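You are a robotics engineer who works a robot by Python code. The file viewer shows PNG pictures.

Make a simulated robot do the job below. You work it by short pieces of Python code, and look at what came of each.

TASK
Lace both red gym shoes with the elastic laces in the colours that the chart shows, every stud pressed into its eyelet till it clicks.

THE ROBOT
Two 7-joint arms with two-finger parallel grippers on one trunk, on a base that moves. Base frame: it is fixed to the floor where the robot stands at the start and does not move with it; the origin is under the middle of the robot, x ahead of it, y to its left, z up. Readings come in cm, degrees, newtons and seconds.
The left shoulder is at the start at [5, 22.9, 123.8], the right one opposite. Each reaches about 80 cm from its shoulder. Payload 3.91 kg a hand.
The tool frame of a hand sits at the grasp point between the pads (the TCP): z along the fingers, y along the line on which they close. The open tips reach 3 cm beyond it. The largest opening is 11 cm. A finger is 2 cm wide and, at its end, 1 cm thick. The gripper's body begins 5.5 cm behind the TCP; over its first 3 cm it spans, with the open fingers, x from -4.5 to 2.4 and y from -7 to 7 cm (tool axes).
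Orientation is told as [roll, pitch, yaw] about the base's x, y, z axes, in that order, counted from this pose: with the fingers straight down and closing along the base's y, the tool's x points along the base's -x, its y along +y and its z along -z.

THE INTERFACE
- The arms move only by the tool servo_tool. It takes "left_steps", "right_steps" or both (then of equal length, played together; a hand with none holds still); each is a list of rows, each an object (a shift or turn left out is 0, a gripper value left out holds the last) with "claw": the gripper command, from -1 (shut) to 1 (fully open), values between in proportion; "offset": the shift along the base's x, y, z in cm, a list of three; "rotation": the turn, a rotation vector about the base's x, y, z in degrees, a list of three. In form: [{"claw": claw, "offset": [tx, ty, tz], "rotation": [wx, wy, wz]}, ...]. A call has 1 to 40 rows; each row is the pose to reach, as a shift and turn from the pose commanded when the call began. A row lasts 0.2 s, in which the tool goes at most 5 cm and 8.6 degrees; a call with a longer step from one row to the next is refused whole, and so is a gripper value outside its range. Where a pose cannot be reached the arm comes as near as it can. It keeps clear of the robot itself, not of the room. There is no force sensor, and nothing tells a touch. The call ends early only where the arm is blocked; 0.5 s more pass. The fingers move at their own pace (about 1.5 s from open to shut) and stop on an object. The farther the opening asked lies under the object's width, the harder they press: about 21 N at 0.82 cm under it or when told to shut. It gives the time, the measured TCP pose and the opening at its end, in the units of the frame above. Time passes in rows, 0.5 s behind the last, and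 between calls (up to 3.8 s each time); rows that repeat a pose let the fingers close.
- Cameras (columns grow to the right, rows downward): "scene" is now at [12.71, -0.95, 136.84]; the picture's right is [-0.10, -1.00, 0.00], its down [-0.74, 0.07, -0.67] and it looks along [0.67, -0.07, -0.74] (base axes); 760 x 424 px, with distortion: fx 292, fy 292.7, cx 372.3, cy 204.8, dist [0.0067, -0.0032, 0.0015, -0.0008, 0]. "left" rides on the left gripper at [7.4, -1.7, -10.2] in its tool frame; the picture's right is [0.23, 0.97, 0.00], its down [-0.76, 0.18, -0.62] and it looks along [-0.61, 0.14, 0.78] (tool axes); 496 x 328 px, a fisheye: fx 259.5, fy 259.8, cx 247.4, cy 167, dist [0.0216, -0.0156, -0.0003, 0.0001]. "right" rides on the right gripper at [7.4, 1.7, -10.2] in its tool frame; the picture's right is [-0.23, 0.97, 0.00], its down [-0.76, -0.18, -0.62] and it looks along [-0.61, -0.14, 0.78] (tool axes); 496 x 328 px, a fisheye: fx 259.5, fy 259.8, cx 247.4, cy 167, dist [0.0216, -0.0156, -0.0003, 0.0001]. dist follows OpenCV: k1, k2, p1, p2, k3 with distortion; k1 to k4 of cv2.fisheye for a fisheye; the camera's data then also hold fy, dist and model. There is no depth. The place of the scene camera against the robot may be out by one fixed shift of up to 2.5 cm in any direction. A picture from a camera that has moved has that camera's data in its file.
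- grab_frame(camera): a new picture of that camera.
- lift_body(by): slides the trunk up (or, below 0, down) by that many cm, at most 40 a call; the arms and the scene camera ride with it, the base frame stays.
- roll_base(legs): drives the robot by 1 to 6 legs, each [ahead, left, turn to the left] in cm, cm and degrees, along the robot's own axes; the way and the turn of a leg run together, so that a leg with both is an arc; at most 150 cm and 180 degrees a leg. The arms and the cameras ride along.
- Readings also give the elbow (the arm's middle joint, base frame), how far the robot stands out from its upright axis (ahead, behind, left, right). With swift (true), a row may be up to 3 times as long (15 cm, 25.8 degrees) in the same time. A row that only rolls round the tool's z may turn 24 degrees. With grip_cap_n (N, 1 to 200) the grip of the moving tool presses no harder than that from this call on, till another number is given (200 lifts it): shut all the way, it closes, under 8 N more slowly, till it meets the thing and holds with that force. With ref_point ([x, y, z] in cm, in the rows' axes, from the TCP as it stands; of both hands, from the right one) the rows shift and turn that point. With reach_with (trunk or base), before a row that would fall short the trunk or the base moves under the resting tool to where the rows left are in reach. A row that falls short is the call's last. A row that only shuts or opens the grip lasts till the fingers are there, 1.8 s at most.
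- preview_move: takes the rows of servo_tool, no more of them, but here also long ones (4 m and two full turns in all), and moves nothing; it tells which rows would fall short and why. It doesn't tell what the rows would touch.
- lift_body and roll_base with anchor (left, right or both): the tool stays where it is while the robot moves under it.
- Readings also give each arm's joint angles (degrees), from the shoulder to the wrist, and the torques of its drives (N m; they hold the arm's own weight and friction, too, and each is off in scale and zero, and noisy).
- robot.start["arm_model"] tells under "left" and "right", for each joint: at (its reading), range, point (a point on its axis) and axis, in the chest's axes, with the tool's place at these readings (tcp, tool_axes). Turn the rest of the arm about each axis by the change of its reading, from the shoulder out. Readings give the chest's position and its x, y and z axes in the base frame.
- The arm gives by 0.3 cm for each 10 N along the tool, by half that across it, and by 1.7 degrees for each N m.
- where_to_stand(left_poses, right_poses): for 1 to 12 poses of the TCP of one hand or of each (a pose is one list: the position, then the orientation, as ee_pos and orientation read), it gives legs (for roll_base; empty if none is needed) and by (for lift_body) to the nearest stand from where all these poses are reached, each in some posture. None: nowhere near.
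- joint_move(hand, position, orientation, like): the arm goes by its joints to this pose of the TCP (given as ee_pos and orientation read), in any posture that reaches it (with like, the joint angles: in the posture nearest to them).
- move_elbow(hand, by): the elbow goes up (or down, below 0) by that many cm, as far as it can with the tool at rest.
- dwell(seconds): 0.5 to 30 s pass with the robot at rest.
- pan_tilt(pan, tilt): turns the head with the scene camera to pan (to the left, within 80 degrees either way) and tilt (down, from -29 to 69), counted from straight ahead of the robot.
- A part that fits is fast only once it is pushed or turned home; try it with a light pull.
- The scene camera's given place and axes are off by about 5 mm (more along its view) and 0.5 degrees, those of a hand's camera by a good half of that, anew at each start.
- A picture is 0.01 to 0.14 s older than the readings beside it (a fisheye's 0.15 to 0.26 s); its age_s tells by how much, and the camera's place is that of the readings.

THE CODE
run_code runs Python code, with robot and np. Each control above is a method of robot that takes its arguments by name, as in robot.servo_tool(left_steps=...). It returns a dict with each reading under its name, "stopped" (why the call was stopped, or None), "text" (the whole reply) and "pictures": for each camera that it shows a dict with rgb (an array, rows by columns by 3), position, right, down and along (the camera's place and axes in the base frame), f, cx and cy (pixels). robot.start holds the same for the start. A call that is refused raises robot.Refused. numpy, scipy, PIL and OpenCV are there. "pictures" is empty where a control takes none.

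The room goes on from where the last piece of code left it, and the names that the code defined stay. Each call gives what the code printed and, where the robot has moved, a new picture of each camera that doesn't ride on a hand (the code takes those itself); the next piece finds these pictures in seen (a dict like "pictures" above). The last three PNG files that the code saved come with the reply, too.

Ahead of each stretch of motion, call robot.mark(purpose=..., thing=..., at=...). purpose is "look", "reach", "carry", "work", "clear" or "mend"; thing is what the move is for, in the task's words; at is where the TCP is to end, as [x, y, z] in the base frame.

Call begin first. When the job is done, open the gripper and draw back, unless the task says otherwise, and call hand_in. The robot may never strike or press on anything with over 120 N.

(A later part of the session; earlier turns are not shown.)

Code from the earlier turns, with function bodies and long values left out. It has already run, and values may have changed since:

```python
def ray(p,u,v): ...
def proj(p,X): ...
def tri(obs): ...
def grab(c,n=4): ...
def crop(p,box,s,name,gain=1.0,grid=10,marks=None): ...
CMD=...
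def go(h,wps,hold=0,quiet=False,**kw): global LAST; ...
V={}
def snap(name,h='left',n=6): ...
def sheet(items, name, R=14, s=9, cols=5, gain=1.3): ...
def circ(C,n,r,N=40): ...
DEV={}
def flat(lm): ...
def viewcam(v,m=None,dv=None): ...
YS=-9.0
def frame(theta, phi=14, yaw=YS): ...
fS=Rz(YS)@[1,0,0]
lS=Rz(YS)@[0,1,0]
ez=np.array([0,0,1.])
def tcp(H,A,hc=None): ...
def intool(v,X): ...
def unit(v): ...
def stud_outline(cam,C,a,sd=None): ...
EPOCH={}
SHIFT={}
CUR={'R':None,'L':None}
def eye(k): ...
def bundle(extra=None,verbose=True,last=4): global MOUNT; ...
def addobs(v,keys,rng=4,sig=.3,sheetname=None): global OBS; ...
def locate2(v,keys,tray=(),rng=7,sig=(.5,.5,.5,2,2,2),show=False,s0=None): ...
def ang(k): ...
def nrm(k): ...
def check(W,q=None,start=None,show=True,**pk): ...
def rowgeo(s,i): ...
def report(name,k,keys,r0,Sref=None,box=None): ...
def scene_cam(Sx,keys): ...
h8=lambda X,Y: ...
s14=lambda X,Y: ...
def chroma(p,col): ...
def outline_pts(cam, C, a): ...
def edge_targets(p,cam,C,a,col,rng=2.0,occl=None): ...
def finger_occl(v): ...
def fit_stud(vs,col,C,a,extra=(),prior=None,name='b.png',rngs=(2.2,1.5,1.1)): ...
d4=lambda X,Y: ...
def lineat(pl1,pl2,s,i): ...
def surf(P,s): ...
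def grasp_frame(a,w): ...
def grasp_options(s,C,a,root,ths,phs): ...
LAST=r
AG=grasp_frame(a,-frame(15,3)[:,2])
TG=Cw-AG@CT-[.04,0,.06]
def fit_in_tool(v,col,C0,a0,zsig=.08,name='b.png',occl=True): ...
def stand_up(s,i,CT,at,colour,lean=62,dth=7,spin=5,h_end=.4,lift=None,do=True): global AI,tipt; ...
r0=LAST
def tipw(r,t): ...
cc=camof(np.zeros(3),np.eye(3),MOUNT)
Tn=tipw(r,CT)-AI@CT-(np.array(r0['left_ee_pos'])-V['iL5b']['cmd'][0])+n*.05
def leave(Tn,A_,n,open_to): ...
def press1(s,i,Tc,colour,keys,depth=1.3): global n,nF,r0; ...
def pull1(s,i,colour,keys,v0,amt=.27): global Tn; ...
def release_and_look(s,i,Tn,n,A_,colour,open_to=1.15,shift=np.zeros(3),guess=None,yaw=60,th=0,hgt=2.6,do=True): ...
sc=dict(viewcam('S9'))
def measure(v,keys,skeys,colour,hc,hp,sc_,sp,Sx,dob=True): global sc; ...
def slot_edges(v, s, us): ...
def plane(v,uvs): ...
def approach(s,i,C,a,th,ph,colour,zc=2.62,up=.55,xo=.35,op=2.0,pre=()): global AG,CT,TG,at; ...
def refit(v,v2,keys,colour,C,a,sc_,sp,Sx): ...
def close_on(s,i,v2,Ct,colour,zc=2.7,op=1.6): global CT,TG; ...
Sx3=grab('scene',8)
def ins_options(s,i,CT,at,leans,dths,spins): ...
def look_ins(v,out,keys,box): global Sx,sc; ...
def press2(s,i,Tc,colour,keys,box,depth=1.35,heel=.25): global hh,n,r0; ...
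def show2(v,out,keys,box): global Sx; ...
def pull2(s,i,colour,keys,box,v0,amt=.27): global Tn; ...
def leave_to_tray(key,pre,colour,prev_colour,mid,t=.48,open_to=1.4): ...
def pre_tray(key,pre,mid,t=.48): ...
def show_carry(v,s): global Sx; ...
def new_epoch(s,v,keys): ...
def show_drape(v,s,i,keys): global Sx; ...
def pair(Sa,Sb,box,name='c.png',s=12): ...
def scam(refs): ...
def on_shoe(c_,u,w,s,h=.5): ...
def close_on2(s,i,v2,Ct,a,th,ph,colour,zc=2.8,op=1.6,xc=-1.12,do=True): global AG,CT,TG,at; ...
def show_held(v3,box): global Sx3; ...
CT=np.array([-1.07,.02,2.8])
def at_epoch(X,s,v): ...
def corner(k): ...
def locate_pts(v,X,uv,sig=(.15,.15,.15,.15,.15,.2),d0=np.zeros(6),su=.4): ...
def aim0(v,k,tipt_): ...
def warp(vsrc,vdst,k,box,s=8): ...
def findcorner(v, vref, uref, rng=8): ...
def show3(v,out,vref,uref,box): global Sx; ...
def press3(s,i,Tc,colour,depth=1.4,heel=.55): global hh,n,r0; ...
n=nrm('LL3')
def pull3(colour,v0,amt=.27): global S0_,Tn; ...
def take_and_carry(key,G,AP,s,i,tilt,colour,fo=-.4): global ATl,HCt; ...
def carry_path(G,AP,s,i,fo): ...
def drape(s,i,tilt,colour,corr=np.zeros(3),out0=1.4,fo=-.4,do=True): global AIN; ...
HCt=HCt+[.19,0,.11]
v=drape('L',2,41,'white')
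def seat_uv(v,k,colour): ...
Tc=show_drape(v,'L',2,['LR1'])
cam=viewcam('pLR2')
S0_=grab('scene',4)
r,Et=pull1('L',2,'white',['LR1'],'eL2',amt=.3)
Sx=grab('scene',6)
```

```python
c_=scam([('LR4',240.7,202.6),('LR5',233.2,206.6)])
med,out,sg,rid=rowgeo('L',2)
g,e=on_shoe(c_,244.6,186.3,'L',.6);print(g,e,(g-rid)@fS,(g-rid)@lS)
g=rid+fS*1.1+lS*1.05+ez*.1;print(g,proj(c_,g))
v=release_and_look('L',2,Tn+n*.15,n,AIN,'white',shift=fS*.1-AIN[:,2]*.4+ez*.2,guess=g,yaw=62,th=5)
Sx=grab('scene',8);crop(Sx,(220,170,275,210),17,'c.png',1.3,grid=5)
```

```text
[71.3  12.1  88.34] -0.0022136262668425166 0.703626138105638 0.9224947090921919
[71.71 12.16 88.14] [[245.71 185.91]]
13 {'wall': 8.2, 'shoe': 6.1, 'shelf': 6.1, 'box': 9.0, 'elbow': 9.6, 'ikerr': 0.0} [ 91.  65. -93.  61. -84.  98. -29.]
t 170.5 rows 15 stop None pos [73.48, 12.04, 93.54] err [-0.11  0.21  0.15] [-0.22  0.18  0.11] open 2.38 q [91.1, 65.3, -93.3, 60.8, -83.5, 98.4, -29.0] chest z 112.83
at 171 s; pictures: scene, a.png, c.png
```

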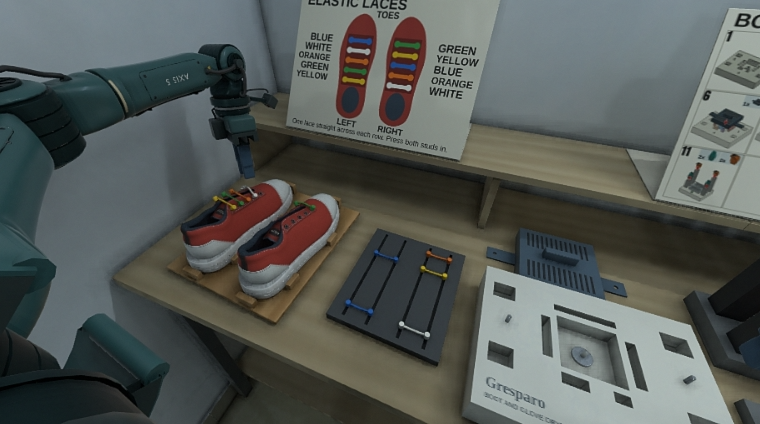

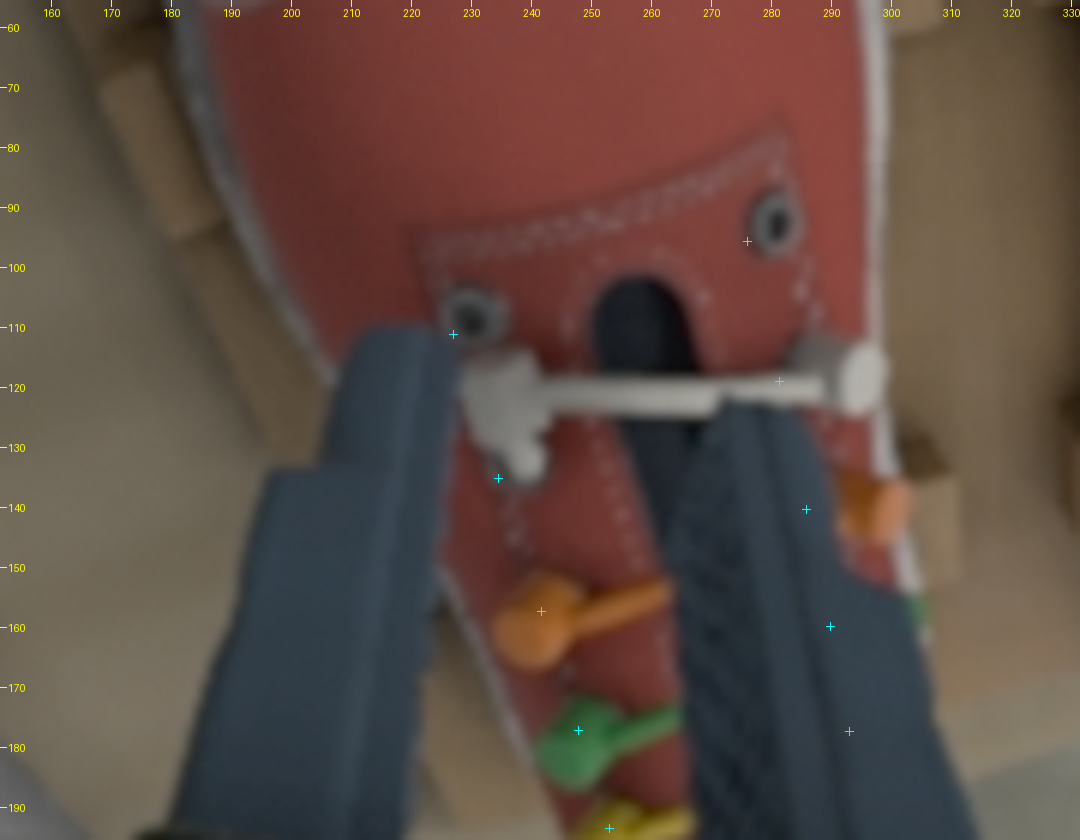

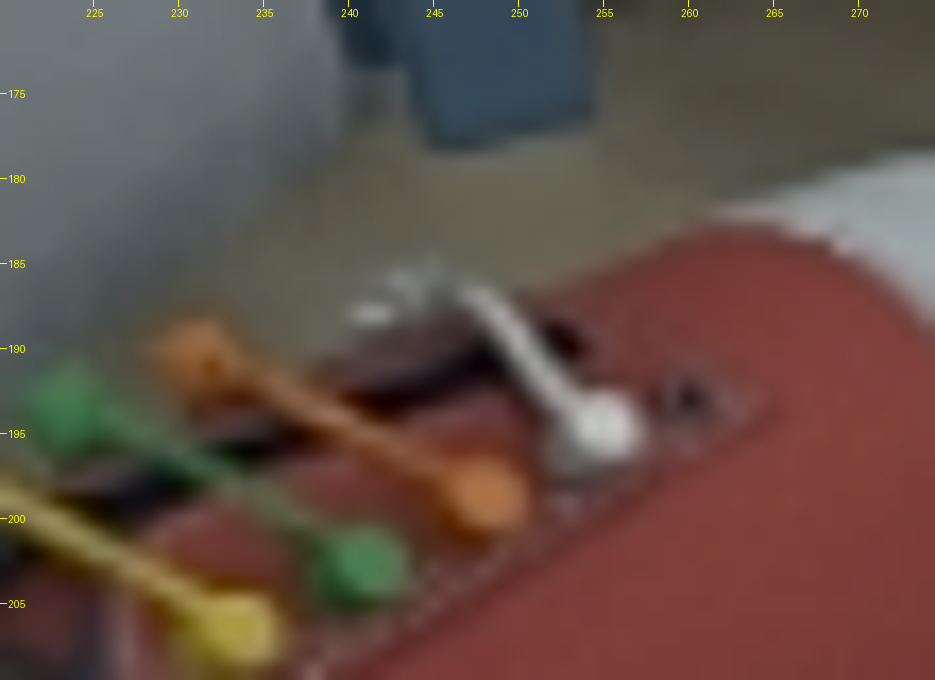

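```python
def measure2(v,keys,refs,colour,hc,hp,sc_,sp,Sx,pts=()):
    global sc
    locate2(v,keys,rng=7,sig=(.2,.2,.2,.2,.2,.3))
    addobs(v,keys,rng=2);bundle(flat,verbose=False);print(CUR,SHIFT[CUR[keys[0][0]]],DEV[v])
    cam=viewcam(v);sc=scam(refs)
    C,e1=tri([(cam,*hc),(sc,*sc_)]);P,e2=tri([(cam,*hp),(sc,*sp)]);a=unit(P-C)
    print('tri',C,e1,'pin',P,e2,'len',np.linalg.norm(P-C).round(2),a,'over surf',(C[2]-surf(C,keys[0][0])).round(2))
    return C,a
def cands(v,C,a,Sx,ts=(0,10,20),gain=1.2):
    cam=viewcam(v);dv_=unit(C-cam['position']);ap=unit(a-dv_*(a@dv_));its=[];its2=[];out=[]
    for t in ts:
        a_=unit(ap*np.cos(np.radians(t))+dv_*np.sin(np.radians(t)));print(t,a_,'elev %.0f'%np.degrees(np.arcsin(a_[2])));out.append(a_)
        its.append((V[v],'t%d'%t,proj(cam,C)[0],stud_outline(cam,C,a_)));its2.append((Sx,'t%d'%t,proj(sc,C)[0],stud_outline(sc,C,a_)))
    sheet(its+its2,'a.png',R=15,s=15,cols=3,gain=gain);return out
SP=[(244.6,187.0),(240.8,188.1)]
C,a=measure2(v,['LL1','LR1'],[('LR4',240.8,202.8),('LR5',233.1,206.6),('LR3',247.9,198.7)],'white',(235.8,121.2),(239.3,133.6),SP[0],SP[1],Sx)
cs_=cands(v,C,a,Sx,ts=(5,15,25))
crop(V[v],(218,100,262,145),20,'b.png',1.0,grid=5)
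```

```text
{'R': 'R3', 'L': 'L9'} [ 0.02 -0.19  0.   -0.1   0.   -0.65] [-0.    0.03 -0.02  0.01 -0.    0.02]
tri [71.99 12.48 87.66] [0.03, 0.03] pin [71.06 12.66 87.97] [0.01, 0.01] len 0.99 [-0.93  0.19  0.31] over surf [0.38]
5 [-0.84  0.16  0.53] elev 32
15 [-0.91  0.18  0.37] elev 22
25 [-0.96  0.2   0.2 ] elev 12
at 171 s; pictures: a.png, b.png
```

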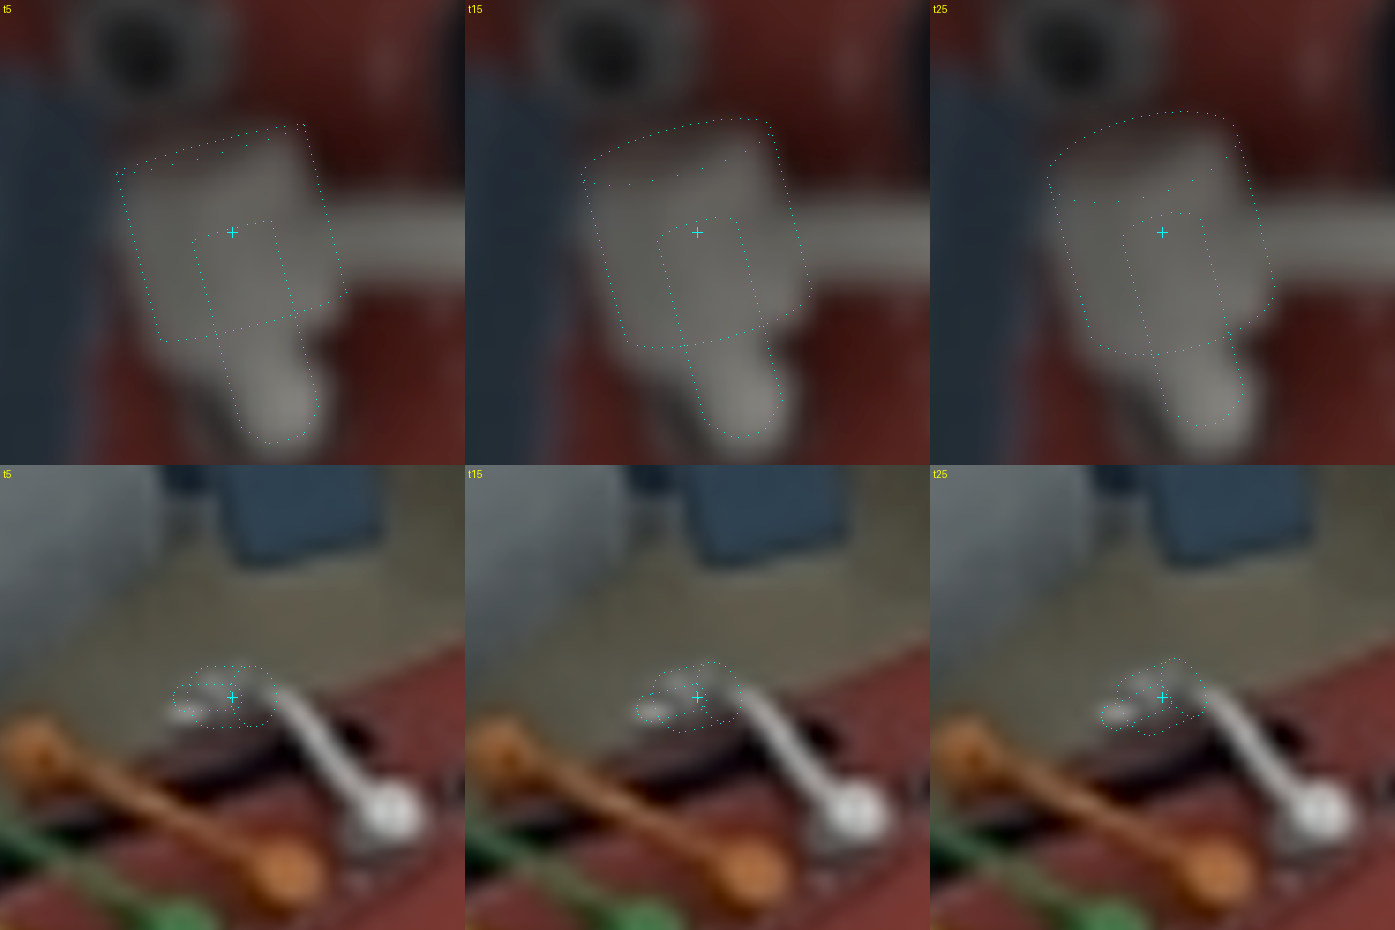

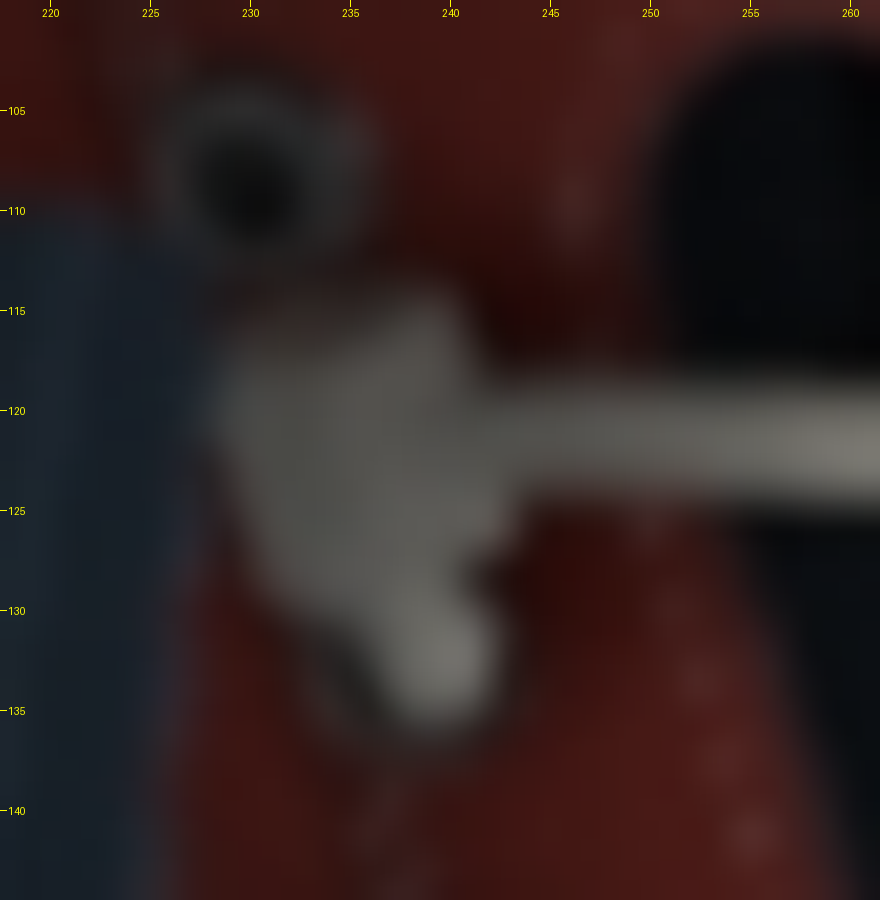

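```python
cam=viewcam(v);o,d=ray(cam,235.6,121.7);C=o+d*((87.76-o[2])/d[2]);a=unit([-.91,.17,.38]);print(C,C[2]-surf(C,'L'))
root=unit([-.2,-1,0])
grasp_options('L',C,a,root,[12,20,28],[14,18,22])
ins_options('L',2,np.array([-1.08,0,2.8]),unit([-1,.0,-.05]),[70,73],[2],[14,20,26])
```

```text
[72.   12.52 87.76] [0.51]
th 12 ph 14 gamma 98 zc 2.75 root roll -13 yaw 171 wall 6.1 shelf 5.7
th 12 ph 18 gamma 95 zc 2.85 root roll -13 yaw 170 wall 6.1 shelf 4.8
th 12 ph 22 gamma 91 zc 3.00 root roll -13 yaw 170 wall 6.1 shelf 4.0
th 20 ph 14 gamma 98 zc 2.65 root roll -21 yaw 172 wall 4.2 shelf 5.8
th 20 ph 18 gamma 95 zc 2.75 root roll -21 yaw 171 wall 4.2 shelf 4.9
th 20 ph 22 gamma 91 zc 2.90 root roll -21 yaw 170 wall 4.2 shelf 4.1
th 28 ph 14 gamma 98 zc 2.60 root roll -29 yaw 173 wall 1.3 shelf 5.9
th 28 ph 18 gamma 95 zc 2.70 root roll -29 yaw 172 wall 1.4 shelf 5.1
th 28 ph 22 gamma 91 zc 2.85 root roll -29 yaw 170 wall 1.4 shelf 4.3
lean 70 dth 2 spin 14 off 22 wall 6.6 shoe 0.5 tip 0.53
lean 70 dth 2 spin 20 off 22 wall 7.5 shoe 0.8 tip 0.54
lean 70 dth 2 spin 26 off 22 wall 8.2 shoe 1.2 tip 0.54
lean 73 dth 2 spin 14 off 19 wall 7.0 shoe -0.0 tip 0.55
lean 73 dth 2 spin 20 off 19 wall 7.9 shoe 0.4 tip 0.55
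lean 73 dth 2 spin 26 off 19 wall 8.7 shoe 0.8 tip 0.55
at 171 s; pictures: none, as the robot has not moved
```

```python
v2=approach('L',2,C,a,20,18,'white',zc=2.78,up=.6)
Sx2=grab('scene',8);crop(Sx2,(228,170,273,205),22,'c.png',1.3,grid=5)
cam=viewcam(v2);crop(V[v2],(170,70,320,190),7,'a.png',1.5,grid=10,marks=proj(cam,[eye('L'+c_+'%d'%j) for j in range(1,6) for c_ in'LR']+[C,C+a,corner('LL')]))
```

```text
tip gap at grasp (open) 0.16 at [-1.   -0.   -0.08]
9 {'wall': 3.7, 'shoe': 9.8, 'shelf': 4.1, 'box': 9.0, 'elbow': 10.1, 'ikerr': 0.0} [ 84.  48. -93.  19. -74. 108. -22.]
t 172.8 rows 11 stop None pos [74.41, 13.36, 90.34] err [-0.13  0.07  0.02] [ 0.03 -0.24  0.18] open 2.07 q [83.8, 48.2, -92.0, 18.9, -74.3, 108.2, -22.1] chest z 112.83
at 173 s; pictures: scene, c.png, a.png
```

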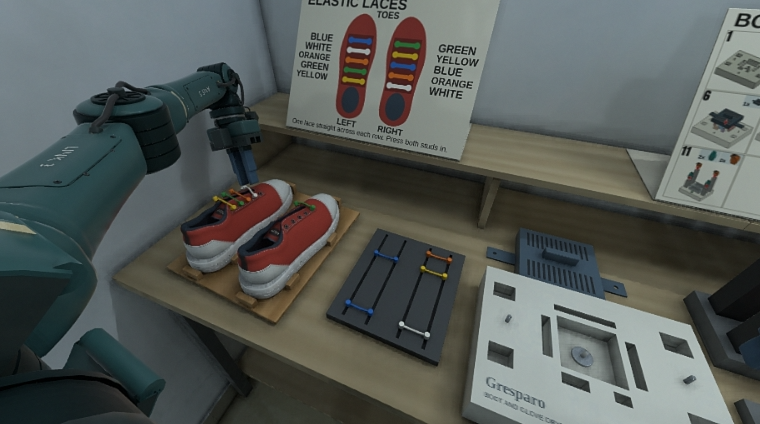

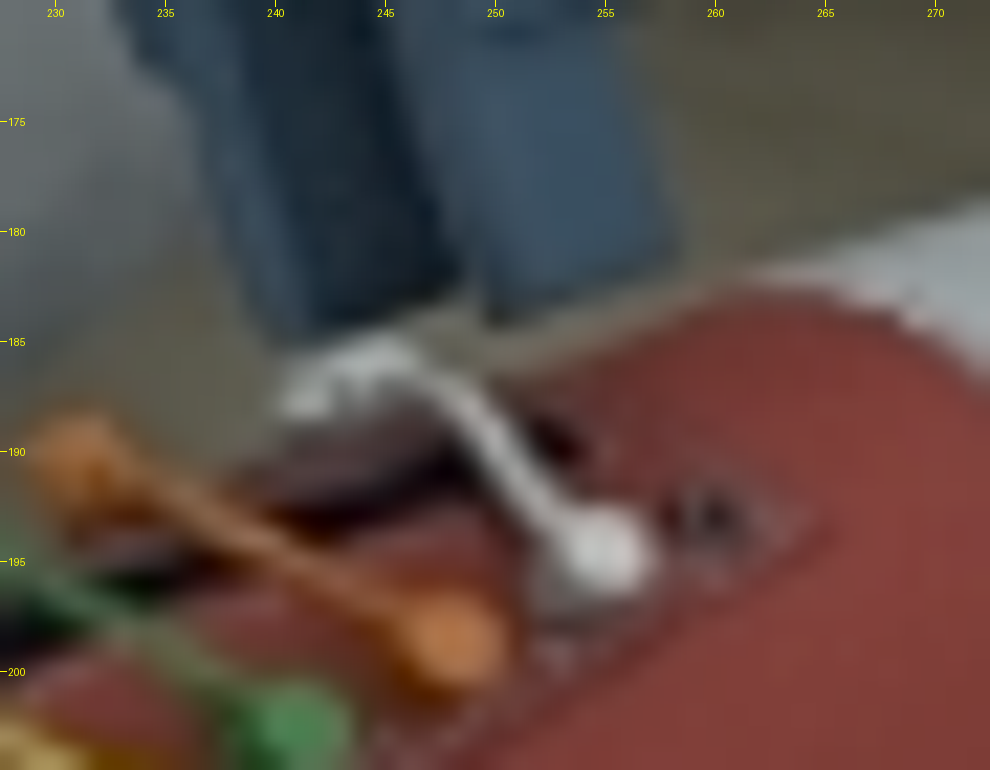

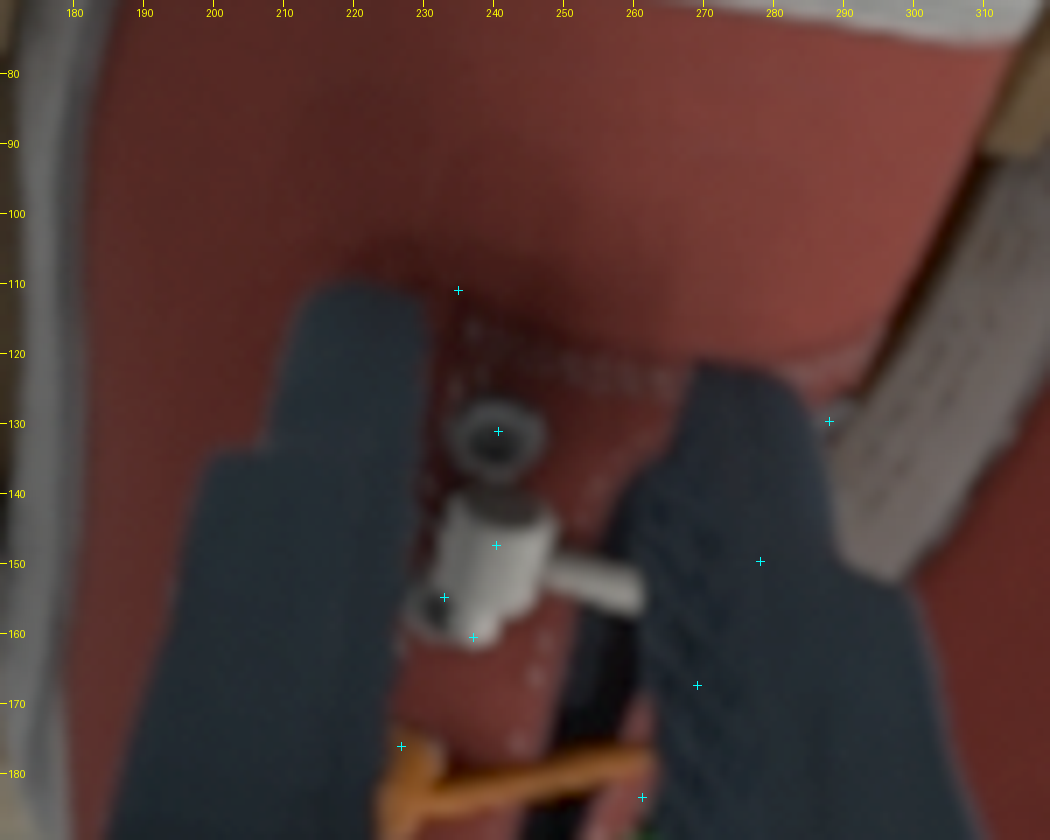

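```python
locate2(v2,['LL1'],rng=4,sig=(.15,.15,.15,.15,.15,.2),show=True)
C2,e=tri([(viewcam(v),235.6,121.7),(viewcam(v2),240.2,148.2)]);P2,e2=tri([(viewcam(v),239.4,133.3),(viewcam(v2),237.4,159.7)]);print(C2,e,unit(P2-C2),e2,np.linalg.norm(P2-C2))
its=[(V[x],x,proj(viewcam(x),C2)[0],stud_outline(viewcam(x),C2,a)) for x in (v,v2)]+[(Sx2,'scene',proj(sc,C2)[0],stud_outline(sc,C2,a))]
sheet(its,'a.png',R=15,s=15,cols=3,gain=1.2);print(intool(v2,C2),intool(v2,C))
```

```text
gL2 [ 0.02  0.01 -0.03  0.   -0.   -0.  ] res 0.0
[71.98 12.53 87.74] [0.01, 0.01] [-0.94  0.13  0.33] [0.02, 0.02] 0.9101724111365435
[-1.52  0.    3.38] [-1.5   0.02  3.36]
at 173 s; pictures: a.png
```

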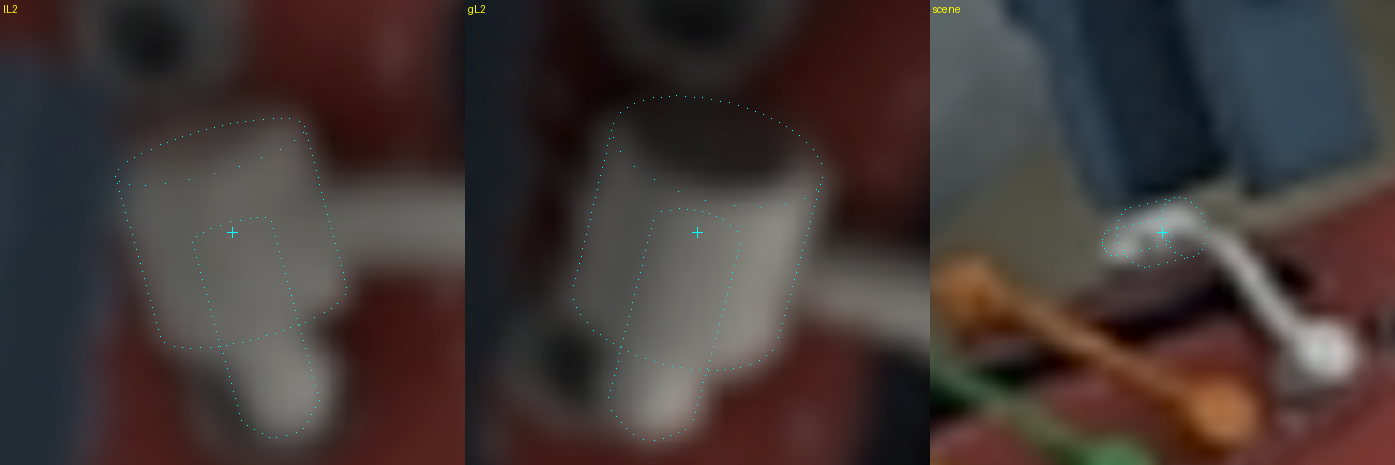

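```python
a=unit([-.92,.16,.36])
close_on2('L',2,v2,[-1.52,0,3.38],a,20,19,'white',zc=2.75,do=False)
v3=close_on2('L',2,v2,[-1.52,0,3.38],a,20,19,'white',zc=2.75);show_held(v3,(228,172,263,202))
```

```text
tip gap 0.04 [1.   0.45 3.  ] tip gap -0.0 [1.   0.45 3.  ] at [-1.    0.   -0.04] gamma 92 turn 1.0
tip gap 0.04 [1.   0.45 3.  ] tip gap -0.0 [1.   0.45 3.  ] at [-1.    0.   -0.04] gamma 92 turn 1.0
t 174.5 rows 6 stop None pos [73.81, 13.52, 89.7] err [-0.18  0.37 -0.15] [-0.22 -0.25  0.11] open 0.89 q [82.9, 49.7, -91.8, 22.1, -73.9, 108.0, -20.6] chest z 112.83
force [0.88 3.08 2.03]
at 175 s; pictures: scene, c.png, a.png
```

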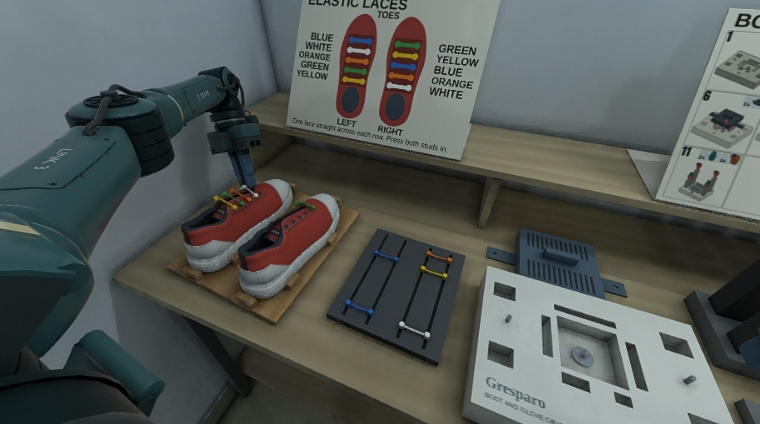

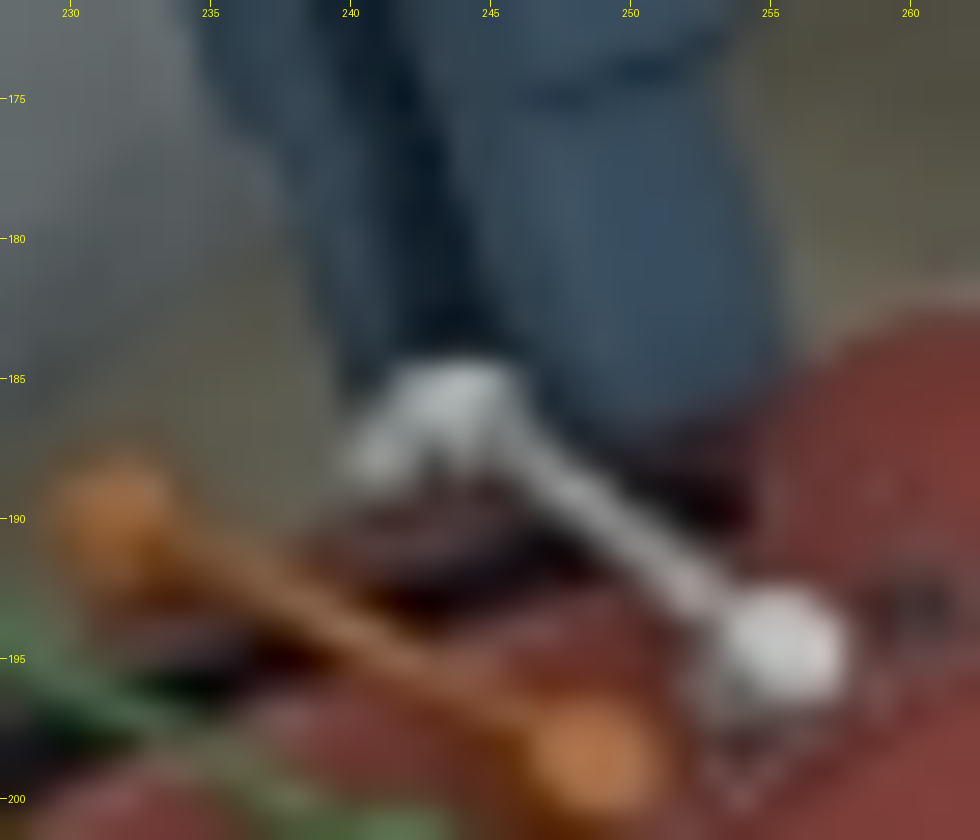

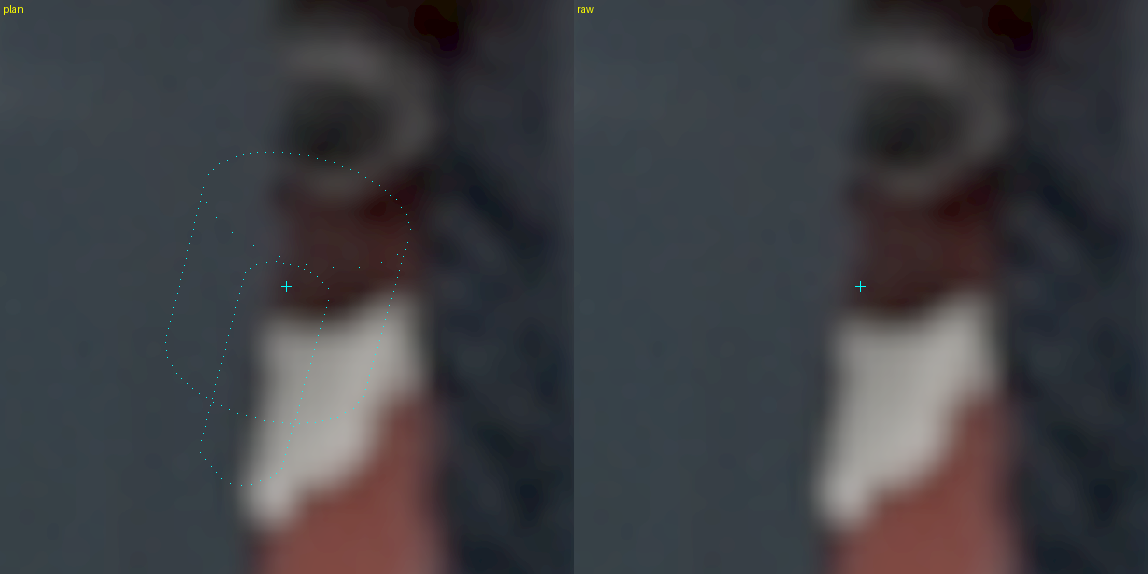

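```python
DEV[v3]=DEV[v2].copy();cam=viewcam(v3);print('planned ring',proj(cam,eye('LL1')),intool(v3,eye('LL1')),'stud',proj(cam,C2))
e=np.array(LAST['left_ee_pos'])-CMD['left'][0]-(V[v2]['ee'][0]-V[v2]['cmd'][0]);print('reading change in tool',AG.T@e)
crop(V[v3],(180,70,330,190),7,'a.png',1.6,grid=10,marks=proj(cam,[eye('L'+c_+'%d'%j) for j in range(1,6) for c_ in'LR']+[corner('LL')]))
# shift of far things between the two views
import cv2
def flow(va,vb,pts,R=10):
    a_=cv2.cvtColor(V[va]['rgb'].astype(np.uint8),cv2.COLOR_RGB2GRAY);b_=cv2.cvtColor(V[vb]['rgb'].astype(np.uint8),cv2.COLOR_RGB2GRAY)
    p,st,_=cv2.calcOpticalFlowPyrLK(a_,b_,np.float32(pts).reshape(-1,1,2),None,winSize=(2*R+1,2*R+1),maxLevel=2);return p.reshape(-1,2)
crop(V[v2],(180,70,330,190),7,'b.png',1.6,grid=10,marks=proj(viewcam(v2),[eye('L'+c_+'%d'%j) for j in range(1,6) for c_ in'LR']+[corner('LL')]))
pair(Sx2,Sx3,(232,172,268,202),s=20)
```

```text
planned ring [[242.29 131.35]] [-0.16 -0.18  3.12] stud [[241.62 148.53]]
reading change in tool [-0.03 -0.33  0.08]
at 175 s; pictures: a.png, b.png, c.png
```

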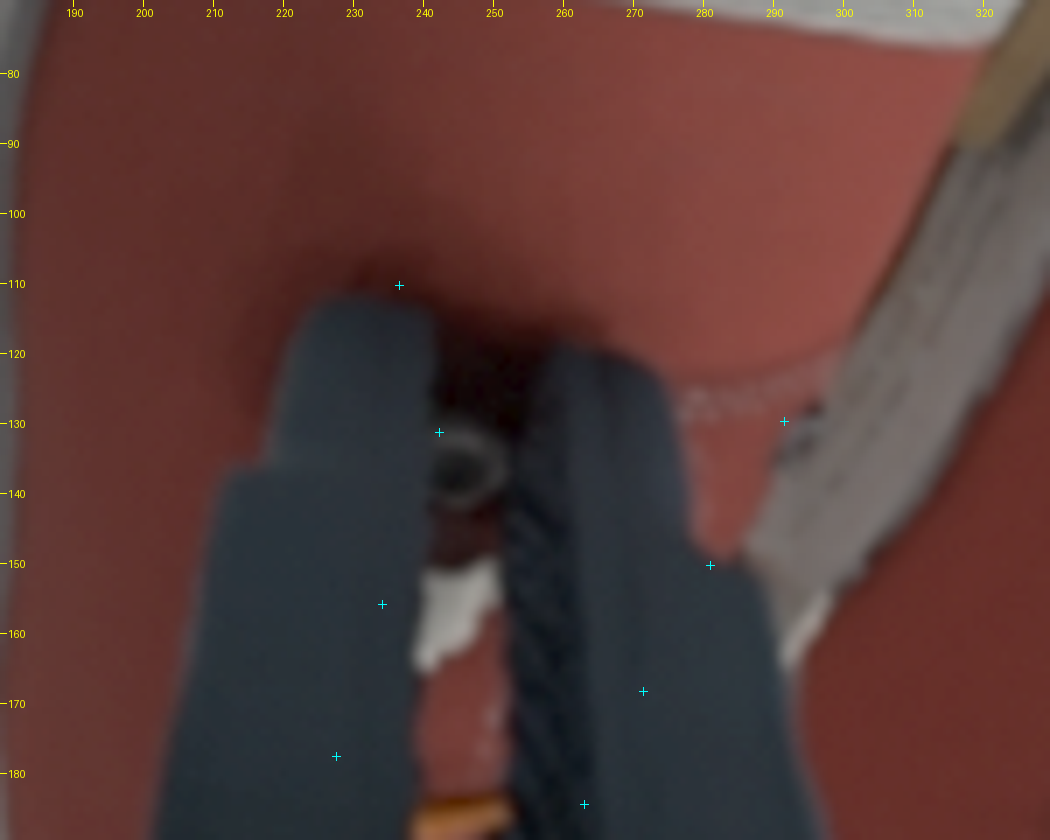

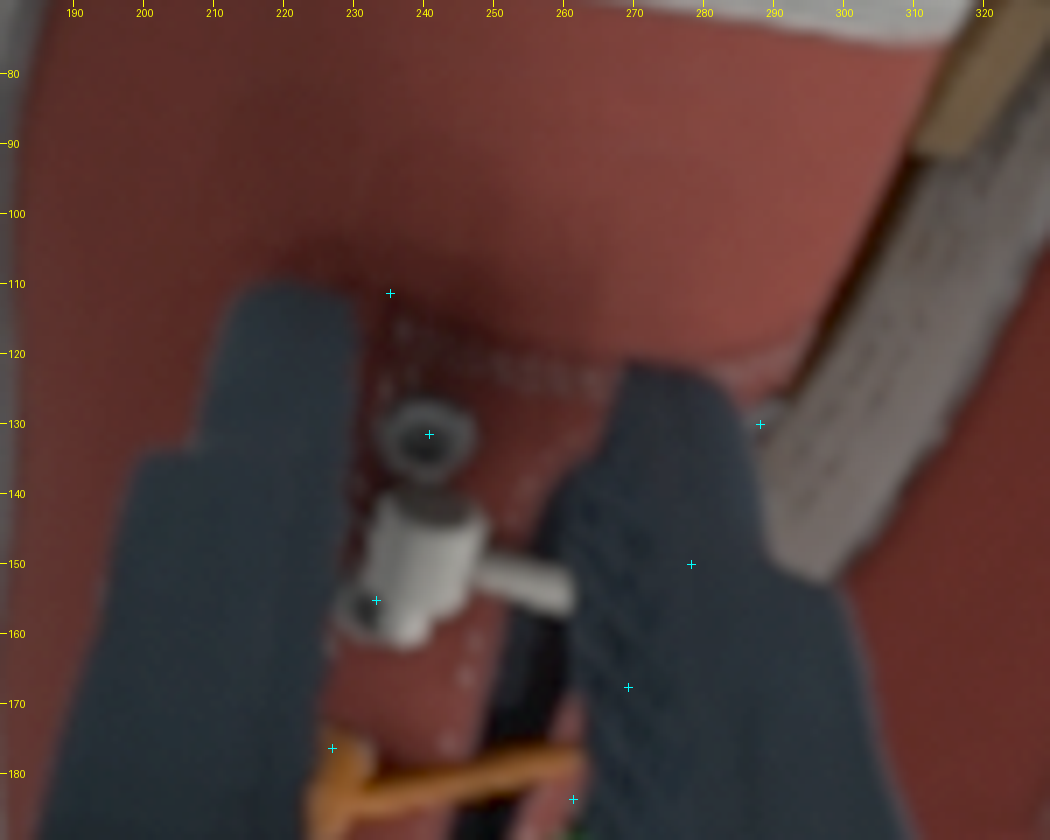

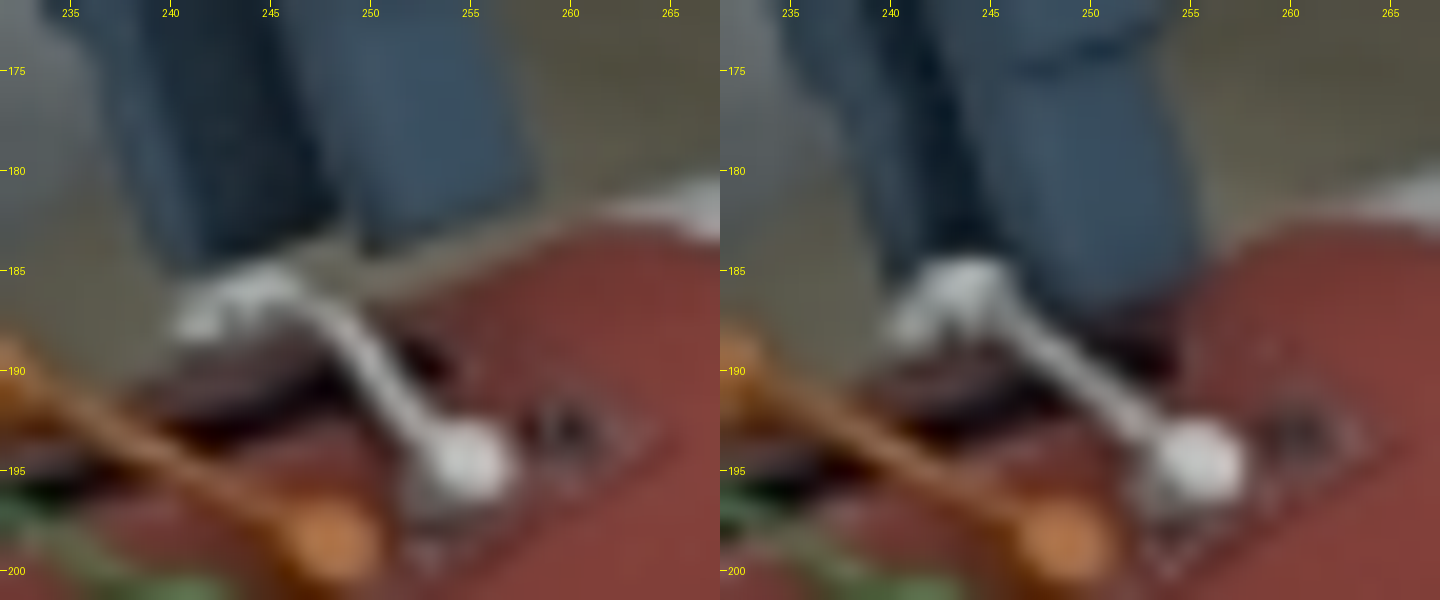

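```python
robot.mark(purpose='mend',thing='white lace, loose stud',at=(TG-AG[:,2]*.2).tolist())
Cc=TG+AG@CT
A2=grasp_frame(a,-frame(20,17)[:,2]);T2=Cc-A2@[-1.13,0,2.95]
go('left',[(TG,AG,1.7),(T2,A2,1.7)],hold=3)
v2='gL2b';snap(v2);EPOCH[v2]=dict(CUR);locate2(v2,['LL1'],rng=6,sig=(.15,.15,.15,.15,.15,.2),show=True)
Sx2=grab('scene',8);crop(Sx2,(228,170,273,205),22,'c.png',1.3,grid=5)
cam=viewcam(v2);crop(V[v2],(200,100,290,190),11,'a.png',1.5,grid=10,marks=proj(cam,[eye('L'+c_+'%d'%j) for j in range(1,6) for c_ in'LR']+[C2,C2+a,corner('LL')]))
print(intool(v2,C2),intool(v2,eye('LL1')),AG.T@(np.array(LAST['left_ee_pos'])-CMD['left'][0]-(V['gL2']['ee'][0]-V['gL2']['cmd'][0])))
```

```text
t 175.9 rows 5 stop None pos [74.1, 13.44, 90.1] err [0.11 0.21 0.01] [-0.21 -0.19  0.03] open 1.7 q [83.3, 52.7, -91.1, 27.6, -73.3, 106.2, -17.8] chest z 112.83
gL2b [ 0.12 -0.06 -0.1  -0.   -0.01  0.  ] res 0.1
[-1.26 -0.03  2.9 ] [-0.31 -0.22  3.3 ] [ 0.21 -0.14 -0.12]
at 176 s; pictures: scene, c.png, a.png
```

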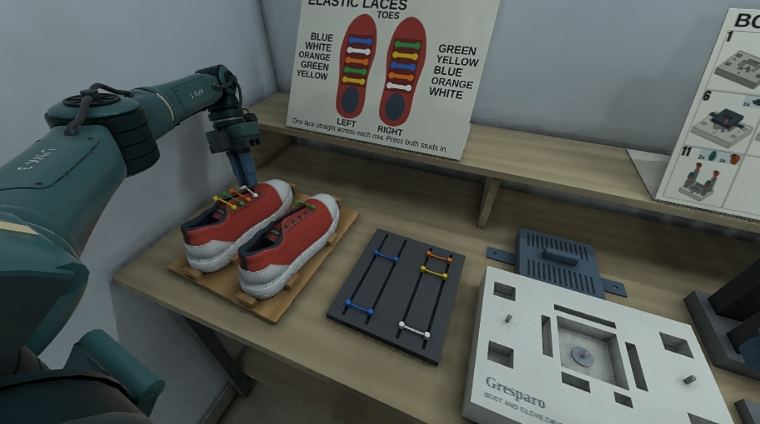

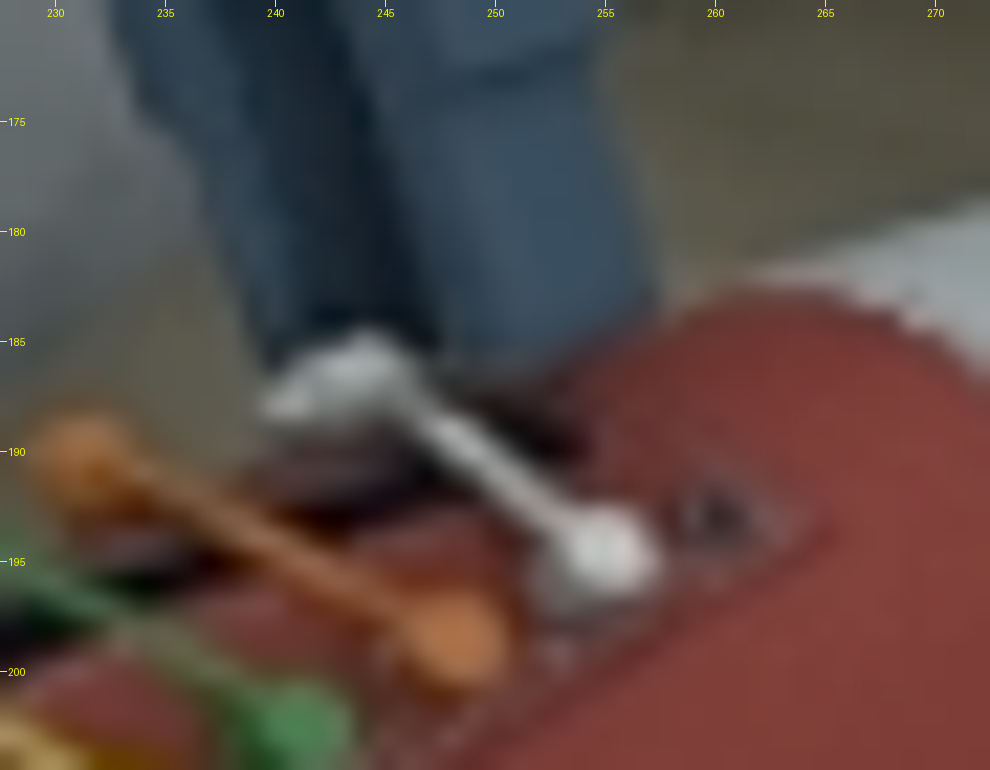

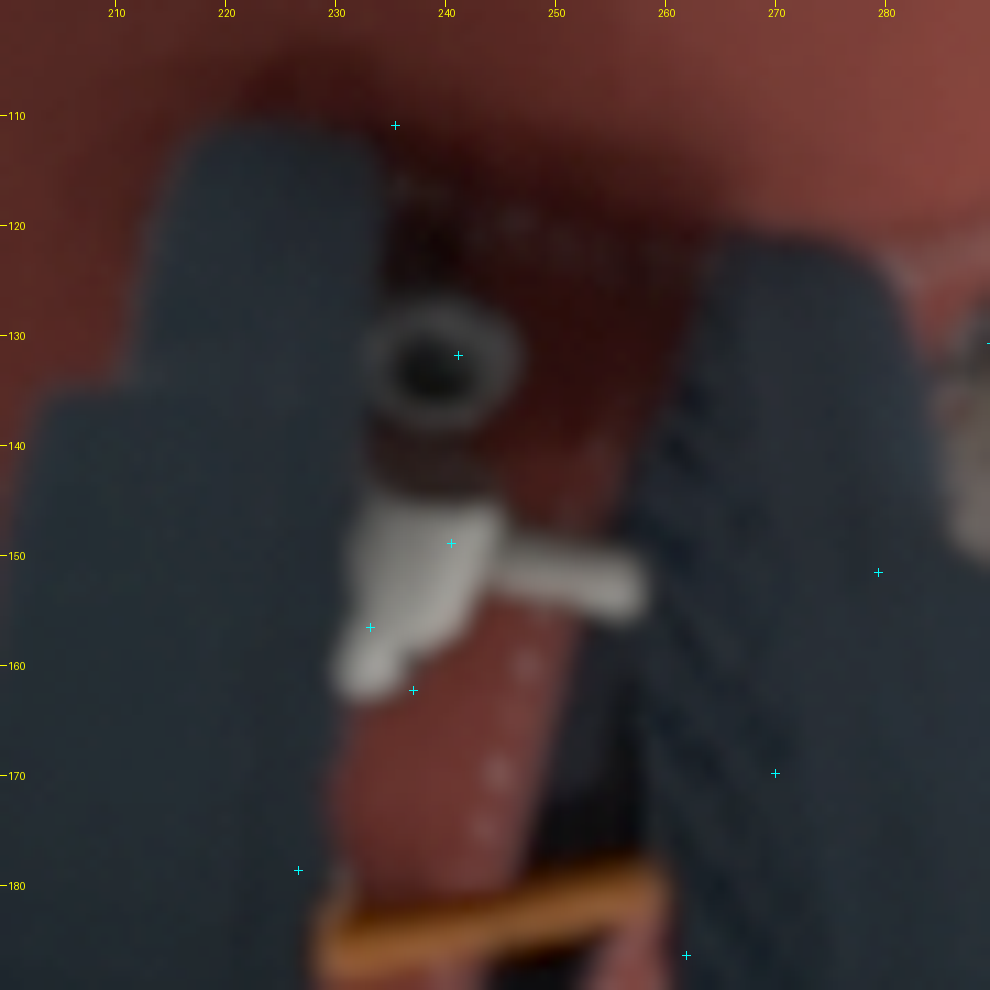

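```python
locate_pts(v2,[eye('LL1')],[(239.6,132.4)]);cam=viewcam(v2);rayd=unit(eye('LL1')-cam['position']);D0=DEV[v2].copy()
sc=scam([('LR4',240.9,202.7),('LR3',247.9,198.6)])
def finger_wire(T,A_,o):
    L=[]
    for sy in (1,-1):
        for p,q in [([-1,o,3],[1,o,3]),([-1,o,3],[-1,o,0]),([1,o,3],[1,o,0]),([-1,o,3],[-1,o+.7,3]),([1,o,3],[1,o+.7,3]),([-1,o+.7,3],[1,o+.7,3]),([-1,o+1,2.6],[-1,o+1.15,1]),([1,o+1,2.6],[1,o+1.15,1])]:
            P=np.linspace(p,q,25)*[1,sy,1];L.append(P@A_.T+T)
    return L
its=[]
for k in (-.25,0,.25):
    T=V[v2]['cmd'][0]+D0[:3]+rayd*k
    its.append((Sx2,'%.2f'%k,np.array([248,184.]),[proj(sc,P) for P in finger_wire(T,V[v2]['cmd'][1],.85)]))
for k in (-.25,0,.25):
    T=V['gL2']['cmd'][0]+DEV['gL2'][:3]+rayd*k
    its.append((Sx2,'%.2f'%k,np.array([248,184.]),[proj(sc,circ(eye(q),nrm(q),.4)) for q in ('LR1','LL2','LL1')]+stud_outline(sc,C2+lS*.15-ez*(.06+k*.5),a)+stud_outline(sc,eye('LR2')+nrm('LR2')*.47,-nrm('LR2'))))
sheet(its,'a.png',R=15,s=15,cols=3,gain=1.6)
```

```text
gL2b [ 0.14 -0.15 -0.11 -0.01 -0.01  0.01] [ 0.2 -0.2]
at 176 s; pictures: a.png
```

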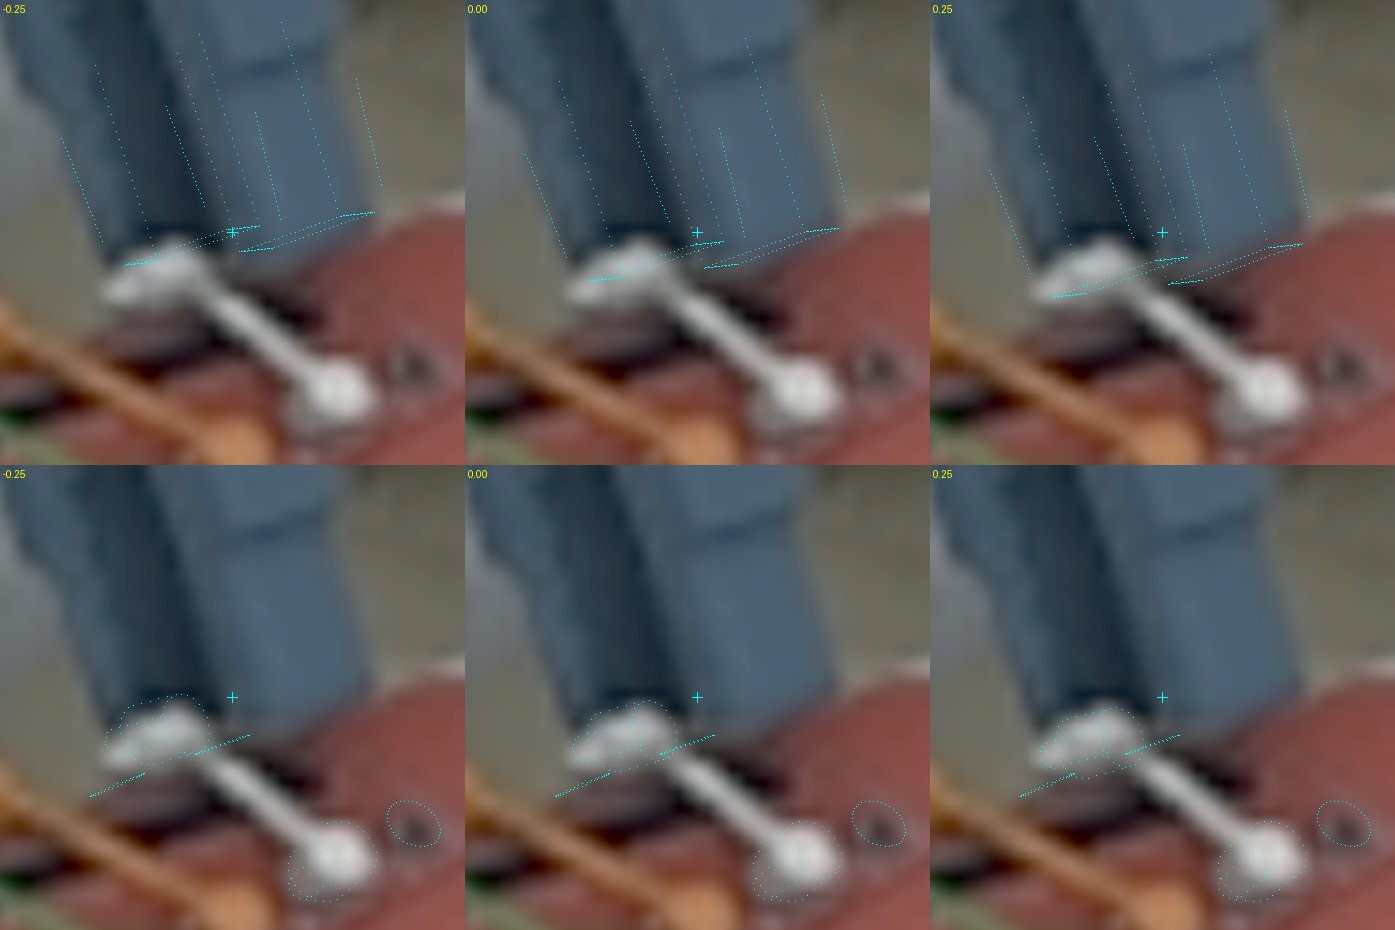

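```python
T2=CMD['left'][0]+A2@np.array([-.22,-.25,.05])
robot.mark(purpose='mend',thing='white lace, loose stud',at=T2.tolist())
go('left',[(T2,A2,1.35)],hold=2)
v2='gL2c';snap(v2);EPOCH[v2]=dict(CUR)
Sx2=grab('scene',8);crop(Sx2,(228,170,273,205),22,'c.png',1.3,grid=5)
CT=np.array([-1.11,0,2.87]);at=A2.T@a
crop(V[v2],(200,100,290,190),11,'a.png',1.5,grid=10,marks=proj(cc,[CT,CT+at,[-.11,-.05,3.23]]))
```

```text
t 176.6 rows 3 stop None pos [73.84, 13.68, 89.93] err [ 0.07  0.19 -0.1 ] [-0.21 -0.19 -0.07] open 1.38 q [83.2, 53.2, -91.0, 27.9, -73.4, 106.1, -18.0] chest z 112.83
at 177 s; pictures: scene, c.png, a.png
```

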